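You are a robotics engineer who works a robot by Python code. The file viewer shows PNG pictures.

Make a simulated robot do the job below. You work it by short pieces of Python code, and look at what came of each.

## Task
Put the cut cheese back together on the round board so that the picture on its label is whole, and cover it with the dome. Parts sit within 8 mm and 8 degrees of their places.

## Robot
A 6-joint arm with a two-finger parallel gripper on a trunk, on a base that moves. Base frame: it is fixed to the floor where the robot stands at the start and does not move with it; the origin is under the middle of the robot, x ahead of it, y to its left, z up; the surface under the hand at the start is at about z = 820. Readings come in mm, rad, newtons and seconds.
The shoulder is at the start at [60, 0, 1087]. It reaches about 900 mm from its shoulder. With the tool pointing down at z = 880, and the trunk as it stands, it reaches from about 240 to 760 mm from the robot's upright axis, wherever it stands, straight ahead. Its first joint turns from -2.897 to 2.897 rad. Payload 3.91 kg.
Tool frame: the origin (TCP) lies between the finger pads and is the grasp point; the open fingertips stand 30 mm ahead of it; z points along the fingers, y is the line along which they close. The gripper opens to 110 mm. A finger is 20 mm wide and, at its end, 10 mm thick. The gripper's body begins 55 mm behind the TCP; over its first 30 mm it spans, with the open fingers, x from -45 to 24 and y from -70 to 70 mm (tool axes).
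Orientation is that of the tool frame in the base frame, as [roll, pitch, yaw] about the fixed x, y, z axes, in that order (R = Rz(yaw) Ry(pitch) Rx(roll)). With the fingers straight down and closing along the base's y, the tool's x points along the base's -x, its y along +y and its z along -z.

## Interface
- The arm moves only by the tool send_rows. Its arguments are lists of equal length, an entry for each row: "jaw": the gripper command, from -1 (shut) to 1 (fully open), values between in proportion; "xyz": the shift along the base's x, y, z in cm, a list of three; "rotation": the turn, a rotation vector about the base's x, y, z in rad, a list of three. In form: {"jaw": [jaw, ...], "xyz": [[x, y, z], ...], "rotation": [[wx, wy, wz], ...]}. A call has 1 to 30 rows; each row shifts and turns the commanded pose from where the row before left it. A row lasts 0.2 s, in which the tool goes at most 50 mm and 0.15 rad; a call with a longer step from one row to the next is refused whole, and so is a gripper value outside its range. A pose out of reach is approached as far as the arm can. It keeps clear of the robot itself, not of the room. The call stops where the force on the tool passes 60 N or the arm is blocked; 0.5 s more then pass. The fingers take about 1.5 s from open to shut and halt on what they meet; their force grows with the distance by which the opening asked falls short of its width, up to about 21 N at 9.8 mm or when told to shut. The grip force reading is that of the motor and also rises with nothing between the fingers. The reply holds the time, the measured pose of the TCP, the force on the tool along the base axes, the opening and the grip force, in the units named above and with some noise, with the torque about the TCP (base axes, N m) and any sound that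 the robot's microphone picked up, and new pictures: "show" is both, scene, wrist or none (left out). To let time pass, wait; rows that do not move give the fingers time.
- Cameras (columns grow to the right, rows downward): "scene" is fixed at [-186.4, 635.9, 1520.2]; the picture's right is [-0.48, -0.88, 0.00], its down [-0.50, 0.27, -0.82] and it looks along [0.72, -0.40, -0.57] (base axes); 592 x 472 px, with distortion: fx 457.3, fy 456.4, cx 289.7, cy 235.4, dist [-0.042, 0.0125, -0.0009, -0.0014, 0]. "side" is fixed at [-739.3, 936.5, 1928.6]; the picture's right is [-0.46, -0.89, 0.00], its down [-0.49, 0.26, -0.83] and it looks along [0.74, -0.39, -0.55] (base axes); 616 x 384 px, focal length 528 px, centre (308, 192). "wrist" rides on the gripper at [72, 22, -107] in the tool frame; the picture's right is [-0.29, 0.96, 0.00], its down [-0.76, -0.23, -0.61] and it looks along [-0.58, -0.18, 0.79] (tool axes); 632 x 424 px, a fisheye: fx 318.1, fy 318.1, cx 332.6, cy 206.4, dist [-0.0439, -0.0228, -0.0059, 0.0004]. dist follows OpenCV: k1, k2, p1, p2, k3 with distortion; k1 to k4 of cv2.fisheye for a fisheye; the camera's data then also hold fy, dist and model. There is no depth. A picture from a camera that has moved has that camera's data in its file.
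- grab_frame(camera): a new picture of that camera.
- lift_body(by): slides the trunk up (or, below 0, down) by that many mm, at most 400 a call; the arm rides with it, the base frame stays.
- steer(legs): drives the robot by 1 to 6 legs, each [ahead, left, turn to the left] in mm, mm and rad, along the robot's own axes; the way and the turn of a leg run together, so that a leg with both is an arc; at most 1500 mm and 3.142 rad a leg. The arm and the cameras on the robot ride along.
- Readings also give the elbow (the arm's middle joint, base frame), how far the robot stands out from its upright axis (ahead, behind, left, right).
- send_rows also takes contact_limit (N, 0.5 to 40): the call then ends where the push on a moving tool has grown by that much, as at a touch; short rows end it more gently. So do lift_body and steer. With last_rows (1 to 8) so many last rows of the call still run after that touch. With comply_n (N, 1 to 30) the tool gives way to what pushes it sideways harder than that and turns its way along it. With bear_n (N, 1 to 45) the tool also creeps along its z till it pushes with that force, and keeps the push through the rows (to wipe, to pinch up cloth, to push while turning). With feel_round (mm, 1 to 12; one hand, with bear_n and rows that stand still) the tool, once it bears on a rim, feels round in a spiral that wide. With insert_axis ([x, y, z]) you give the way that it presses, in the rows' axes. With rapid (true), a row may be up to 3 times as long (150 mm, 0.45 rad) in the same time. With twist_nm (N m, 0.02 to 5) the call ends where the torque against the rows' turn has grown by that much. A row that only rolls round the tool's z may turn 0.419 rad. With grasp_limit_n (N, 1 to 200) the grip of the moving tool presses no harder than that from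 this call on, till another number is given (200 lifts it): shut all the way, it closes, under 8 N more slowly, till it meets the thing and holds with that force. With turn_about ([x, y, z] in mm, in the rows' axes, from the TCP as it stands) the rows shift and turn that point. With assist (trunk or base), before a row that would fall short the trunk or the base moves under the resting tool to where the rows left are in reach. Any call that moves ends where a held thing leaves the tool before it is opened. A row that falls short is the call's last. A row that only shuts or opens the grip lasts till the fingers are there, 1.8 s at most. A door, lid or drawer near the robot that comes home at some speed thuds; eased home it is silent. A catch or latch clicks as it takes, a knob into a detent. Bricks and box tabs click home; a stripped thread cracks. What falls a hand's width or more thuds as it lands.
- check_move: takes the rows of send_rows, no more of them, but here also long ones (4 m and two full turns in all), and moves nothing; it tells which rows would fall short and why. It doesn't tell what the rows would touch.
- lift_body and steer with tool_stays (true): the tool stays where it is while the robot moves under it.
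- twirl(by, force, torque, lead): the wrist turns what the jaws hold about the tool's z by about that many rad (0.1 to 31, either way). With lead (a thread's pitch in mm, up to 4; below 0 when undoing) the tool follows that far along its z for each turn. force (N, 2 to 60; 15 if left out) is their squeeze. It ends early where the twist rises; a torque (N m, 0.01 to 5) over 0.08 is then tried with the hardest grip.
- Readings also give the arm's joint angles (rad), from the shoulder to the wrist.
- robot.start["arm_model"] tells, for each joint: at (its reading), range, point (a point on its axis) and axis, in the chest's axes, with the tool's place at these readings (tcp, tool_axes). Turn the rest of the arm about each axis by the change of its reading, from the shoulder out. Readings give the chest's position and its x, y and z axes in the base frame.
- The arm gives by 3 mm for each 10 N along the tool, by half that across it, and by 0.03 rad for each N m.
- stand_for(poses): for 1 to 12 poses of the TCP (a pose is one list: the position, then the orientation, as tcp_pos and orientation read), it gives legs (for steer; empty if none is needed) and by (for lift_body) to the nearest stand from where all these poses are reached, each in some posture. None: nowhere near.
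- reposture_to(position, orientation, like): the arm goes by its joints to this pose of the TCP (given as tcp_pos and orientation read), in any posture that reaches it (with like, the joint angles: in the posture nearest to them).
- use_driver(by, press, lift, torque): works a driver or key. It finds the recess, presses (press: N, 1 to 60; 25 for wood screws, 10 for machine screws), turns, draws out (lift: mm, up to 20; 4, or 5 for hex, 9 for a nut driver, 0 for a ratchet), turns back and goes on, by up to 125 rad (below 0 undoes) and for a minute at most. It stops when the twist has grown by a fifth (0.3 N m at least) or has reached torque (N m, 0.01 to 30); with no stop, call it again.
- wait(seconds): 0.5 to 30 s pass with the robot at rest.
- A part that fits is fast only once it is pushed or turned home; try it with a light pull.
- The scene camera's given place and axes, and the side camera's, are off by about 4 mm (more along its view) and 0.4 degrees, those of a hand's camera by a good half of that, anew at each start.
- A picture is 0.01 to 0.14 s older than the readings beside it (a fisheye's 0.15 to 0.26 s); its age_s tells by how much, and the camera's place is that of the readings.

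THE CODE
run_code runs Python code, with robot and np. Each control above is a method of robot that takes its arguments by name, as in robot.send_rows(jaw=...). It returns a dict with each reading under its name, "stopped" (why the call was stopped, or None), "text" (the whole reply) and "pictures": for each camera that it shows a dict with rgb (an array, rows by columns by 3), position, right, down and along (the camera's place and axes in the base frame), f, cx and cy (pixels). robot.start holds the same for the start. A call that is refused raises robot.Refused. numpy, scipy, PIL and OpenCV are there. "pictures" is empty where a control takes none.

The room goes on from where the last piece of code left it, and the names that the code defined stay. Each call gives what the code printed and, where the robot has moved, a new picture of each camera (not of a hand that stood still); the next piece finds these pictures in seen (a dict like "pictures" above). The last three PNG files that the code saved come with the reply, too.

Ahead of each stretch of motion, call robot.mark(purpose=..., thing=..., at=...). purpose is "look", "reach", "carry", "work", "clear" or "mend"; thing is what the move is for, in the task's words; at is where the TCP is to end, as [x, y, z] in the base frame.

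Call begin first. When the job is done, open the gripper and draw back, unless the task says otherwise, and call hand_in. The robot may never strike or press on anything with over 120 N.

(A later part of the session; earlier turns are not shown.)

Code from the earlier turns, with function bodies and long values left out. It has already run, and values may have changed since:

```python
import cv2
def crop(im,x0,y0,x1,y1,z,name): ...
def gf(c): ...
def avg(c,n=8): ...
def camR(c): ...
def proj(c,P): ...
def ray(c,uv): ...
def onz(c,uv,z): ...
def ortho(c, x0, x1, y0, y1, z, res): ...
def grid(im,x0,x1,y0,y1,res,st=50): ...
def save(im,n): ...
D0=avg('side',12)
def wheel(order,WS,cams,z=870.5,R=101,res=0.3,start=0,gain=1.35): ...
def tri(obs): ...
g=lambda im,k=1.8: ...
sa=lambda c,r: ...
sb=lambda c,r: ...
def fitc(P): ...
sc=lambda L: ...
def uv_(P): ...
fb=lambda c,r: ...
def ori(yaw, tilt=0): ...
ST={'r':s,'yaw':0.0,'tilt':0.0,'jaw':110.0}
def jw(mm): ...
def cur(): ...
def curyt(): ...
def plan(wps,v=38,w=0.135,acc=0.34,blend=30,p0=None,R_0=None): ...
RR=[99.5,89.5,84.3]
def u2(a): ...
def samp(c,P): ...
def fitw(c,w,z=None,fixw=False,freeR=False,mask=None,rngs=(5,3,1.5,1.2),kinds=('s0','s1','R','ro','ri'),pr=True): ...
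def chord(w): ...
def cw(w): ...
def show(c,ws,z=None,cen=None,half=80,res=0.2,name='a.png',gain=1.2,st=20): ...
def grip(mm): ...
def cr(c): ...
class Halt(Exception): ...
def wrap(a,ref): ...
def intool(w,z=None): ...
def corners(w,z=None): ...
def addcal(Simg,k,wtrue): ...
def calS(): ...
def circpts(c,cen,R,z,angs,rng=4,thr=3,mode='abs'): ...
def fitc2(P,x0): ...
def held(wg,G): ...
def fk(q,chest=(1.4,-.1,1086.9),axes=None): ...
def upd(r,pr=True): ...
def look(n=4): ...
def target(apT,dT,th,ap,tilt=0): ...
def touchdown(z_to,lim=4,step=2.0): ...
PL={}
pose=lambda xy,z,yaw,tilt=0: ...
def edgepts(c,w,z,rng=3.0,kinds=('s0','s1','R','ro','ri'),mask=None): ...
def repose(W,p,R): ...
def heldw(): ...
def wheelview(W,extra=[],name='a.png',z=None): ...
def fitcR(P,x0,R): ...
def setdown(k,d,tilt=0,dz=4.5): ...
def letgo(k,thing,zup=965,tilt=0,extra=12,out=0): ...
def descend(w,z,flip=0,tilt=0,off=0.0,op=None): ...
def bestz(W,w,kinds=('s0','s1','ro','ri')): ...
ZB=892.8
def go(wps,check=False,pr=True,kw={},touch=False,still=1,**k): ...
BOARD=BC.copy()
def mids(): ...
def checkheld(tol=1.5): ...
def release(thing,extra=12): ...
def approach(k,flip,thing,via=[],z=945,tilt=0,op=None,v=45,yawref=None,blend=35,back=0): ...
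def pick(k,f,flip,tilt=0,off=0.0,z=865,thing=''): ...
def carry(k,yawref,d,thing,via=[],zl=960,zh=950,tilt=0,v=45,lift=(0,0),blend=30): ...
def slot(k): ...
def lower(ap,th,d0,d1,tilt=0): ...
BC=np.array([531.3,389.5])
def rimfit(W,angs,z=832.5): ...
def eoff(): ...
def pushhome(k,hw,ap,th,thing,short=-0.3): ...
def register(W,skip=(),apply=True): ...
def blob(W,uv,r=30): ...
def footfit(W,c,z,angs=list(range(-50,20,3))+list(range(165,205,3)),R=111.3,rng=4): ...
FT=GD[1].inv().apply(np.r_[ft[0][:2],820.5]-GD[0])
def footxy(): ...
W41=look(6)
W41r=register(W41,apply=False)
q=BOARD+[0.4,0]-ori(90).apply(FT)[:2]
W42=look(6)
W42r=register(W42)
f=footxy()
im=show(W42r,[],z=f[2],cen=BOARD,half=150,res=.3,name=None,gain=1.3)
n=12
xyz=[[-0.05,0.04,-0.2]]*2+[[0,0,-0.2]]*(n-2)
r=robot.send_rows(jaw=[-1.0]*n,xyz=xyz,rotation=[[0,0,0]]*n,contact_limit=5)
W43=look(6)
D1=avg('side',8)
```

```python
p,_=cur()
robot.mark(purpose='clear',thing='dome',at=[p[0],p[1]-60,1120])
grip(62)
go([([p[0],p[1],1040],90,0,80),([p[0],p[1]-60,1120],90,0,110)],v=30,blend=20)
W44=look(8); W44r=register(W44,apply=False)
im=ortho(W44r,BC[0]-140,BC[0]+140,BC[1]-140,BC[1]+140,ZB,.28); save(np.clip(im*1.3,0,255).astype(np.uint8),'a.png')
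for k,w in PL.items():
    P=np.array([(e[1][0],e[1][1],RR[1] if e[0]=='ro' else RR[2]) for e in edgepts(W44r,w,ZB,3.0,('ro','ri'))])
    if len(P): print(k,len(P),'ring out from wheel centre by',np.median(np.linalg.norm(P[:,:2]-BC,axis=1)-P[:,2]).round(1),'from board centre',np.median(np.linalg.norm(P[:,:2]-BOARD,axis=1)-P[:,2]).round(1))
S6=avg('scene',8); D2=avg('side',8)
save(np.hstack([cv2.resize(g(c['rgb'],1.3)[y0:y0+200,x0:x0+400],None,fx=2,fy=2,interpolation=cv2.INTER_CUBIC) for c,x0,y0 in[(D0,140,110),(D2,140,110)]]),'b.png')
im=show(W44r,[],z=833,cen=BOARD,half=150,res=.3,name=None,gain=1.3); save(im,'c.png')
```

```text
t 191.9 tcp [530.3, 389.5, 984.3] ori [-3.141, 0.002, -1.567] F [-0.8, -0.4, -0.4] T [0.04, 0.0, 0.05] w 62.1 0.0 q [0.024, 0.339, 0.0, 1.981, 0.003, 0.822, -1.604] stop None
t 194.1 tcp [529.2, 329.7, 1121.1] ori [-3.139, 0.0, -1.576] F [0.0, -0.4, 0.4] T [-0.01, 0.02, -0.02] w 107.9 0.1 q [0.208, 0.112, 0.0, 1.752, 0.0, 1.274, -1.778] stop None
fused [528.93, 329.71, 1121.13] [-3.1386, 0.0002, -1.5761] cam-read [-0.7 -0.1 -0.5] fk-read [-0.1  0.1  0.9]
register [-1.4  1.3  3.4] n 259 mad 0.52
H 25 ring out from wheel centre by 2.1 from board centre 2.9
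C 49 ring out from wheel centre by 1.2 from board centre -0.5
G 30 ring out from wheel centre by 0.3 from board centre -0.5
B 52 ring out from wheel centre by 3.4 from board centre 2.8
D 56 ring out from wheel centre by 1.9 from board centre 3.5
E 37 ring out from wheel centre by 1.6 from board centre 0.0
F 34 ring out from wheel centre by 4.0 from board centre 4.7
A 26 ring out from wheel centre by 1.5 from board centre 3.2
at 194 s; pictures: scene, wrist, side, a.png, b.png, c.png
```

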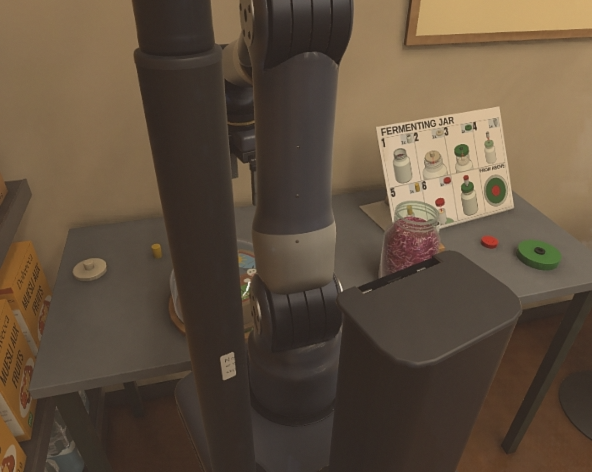

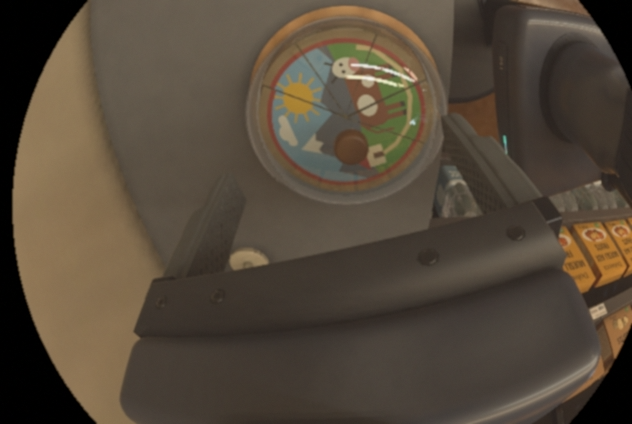

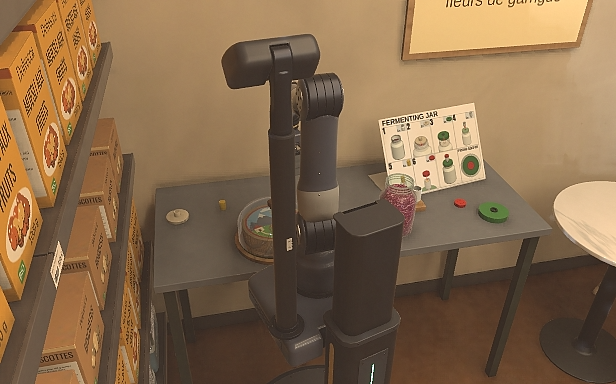

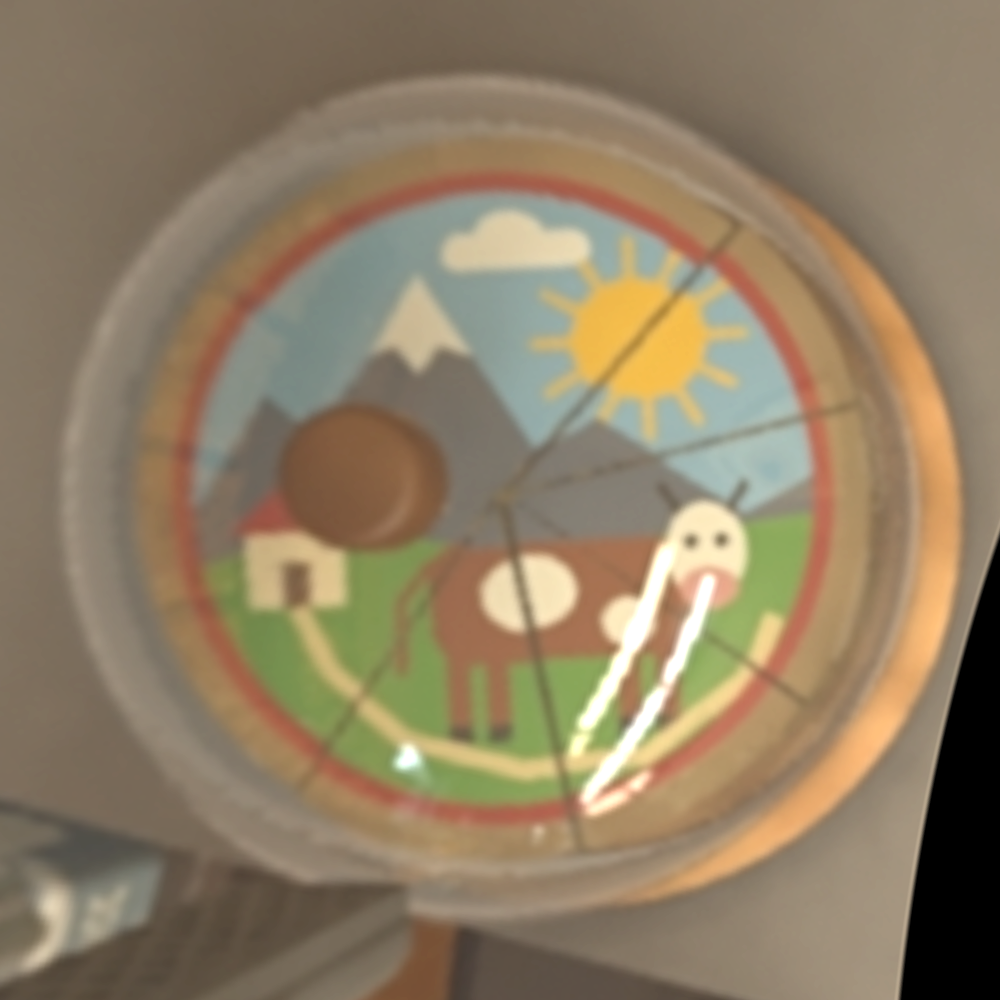

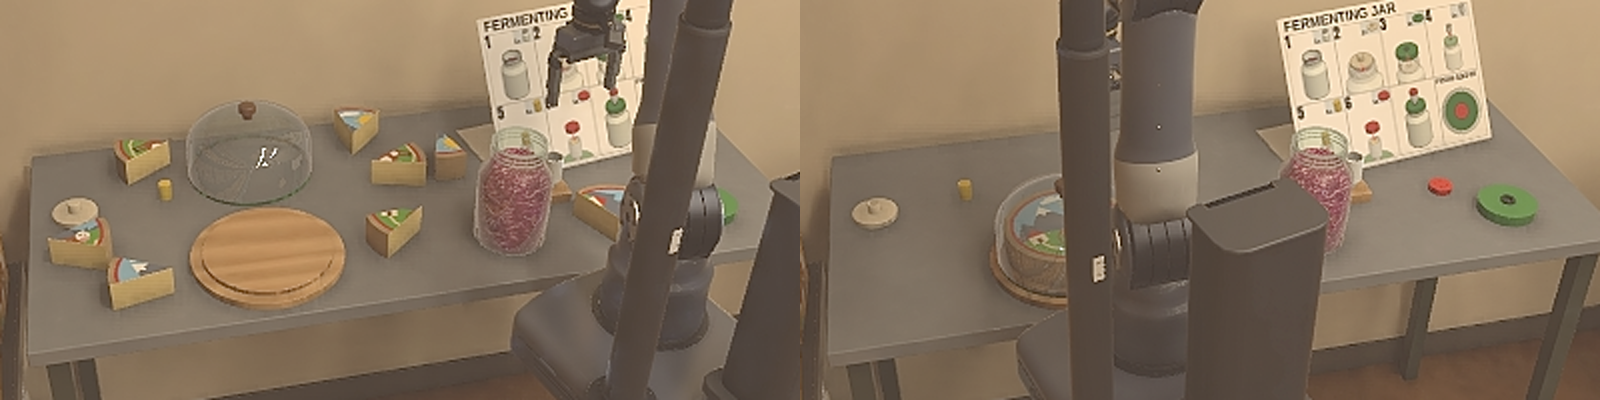

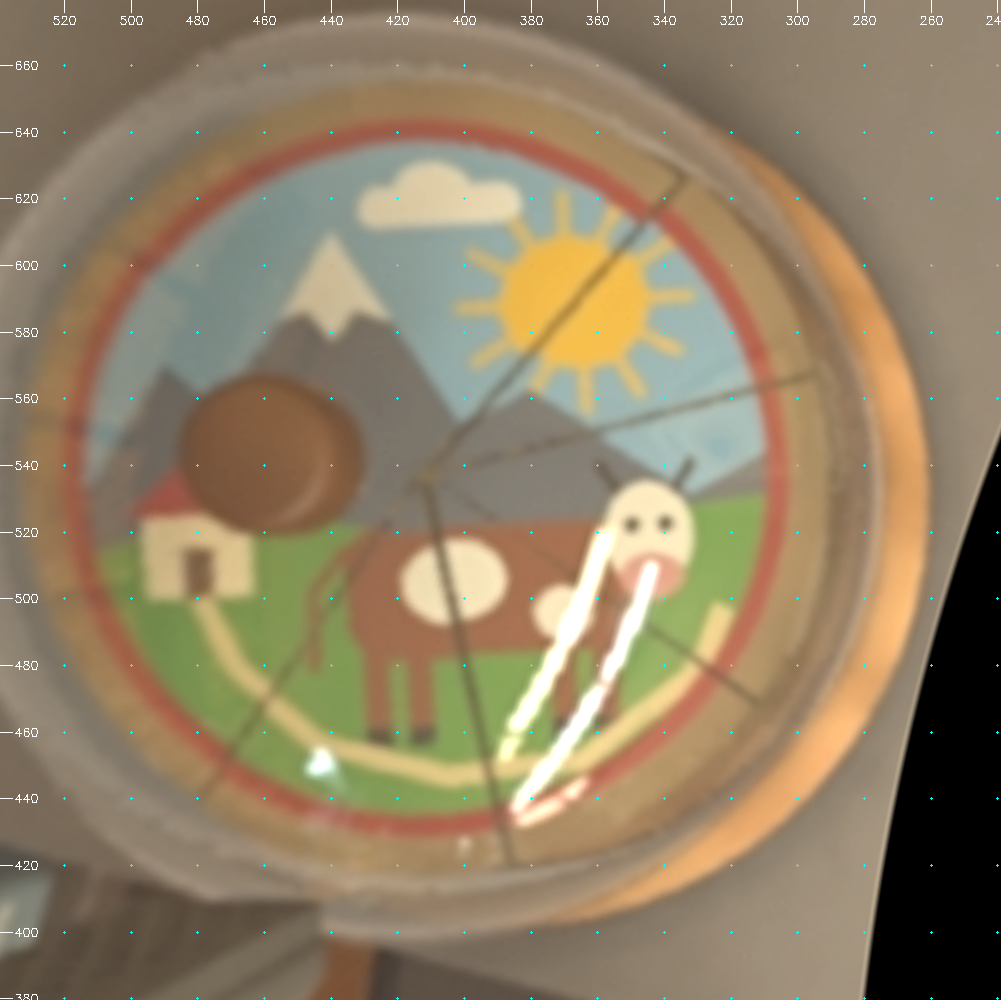

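Request:
hand_in()

```text
Handed in.
```

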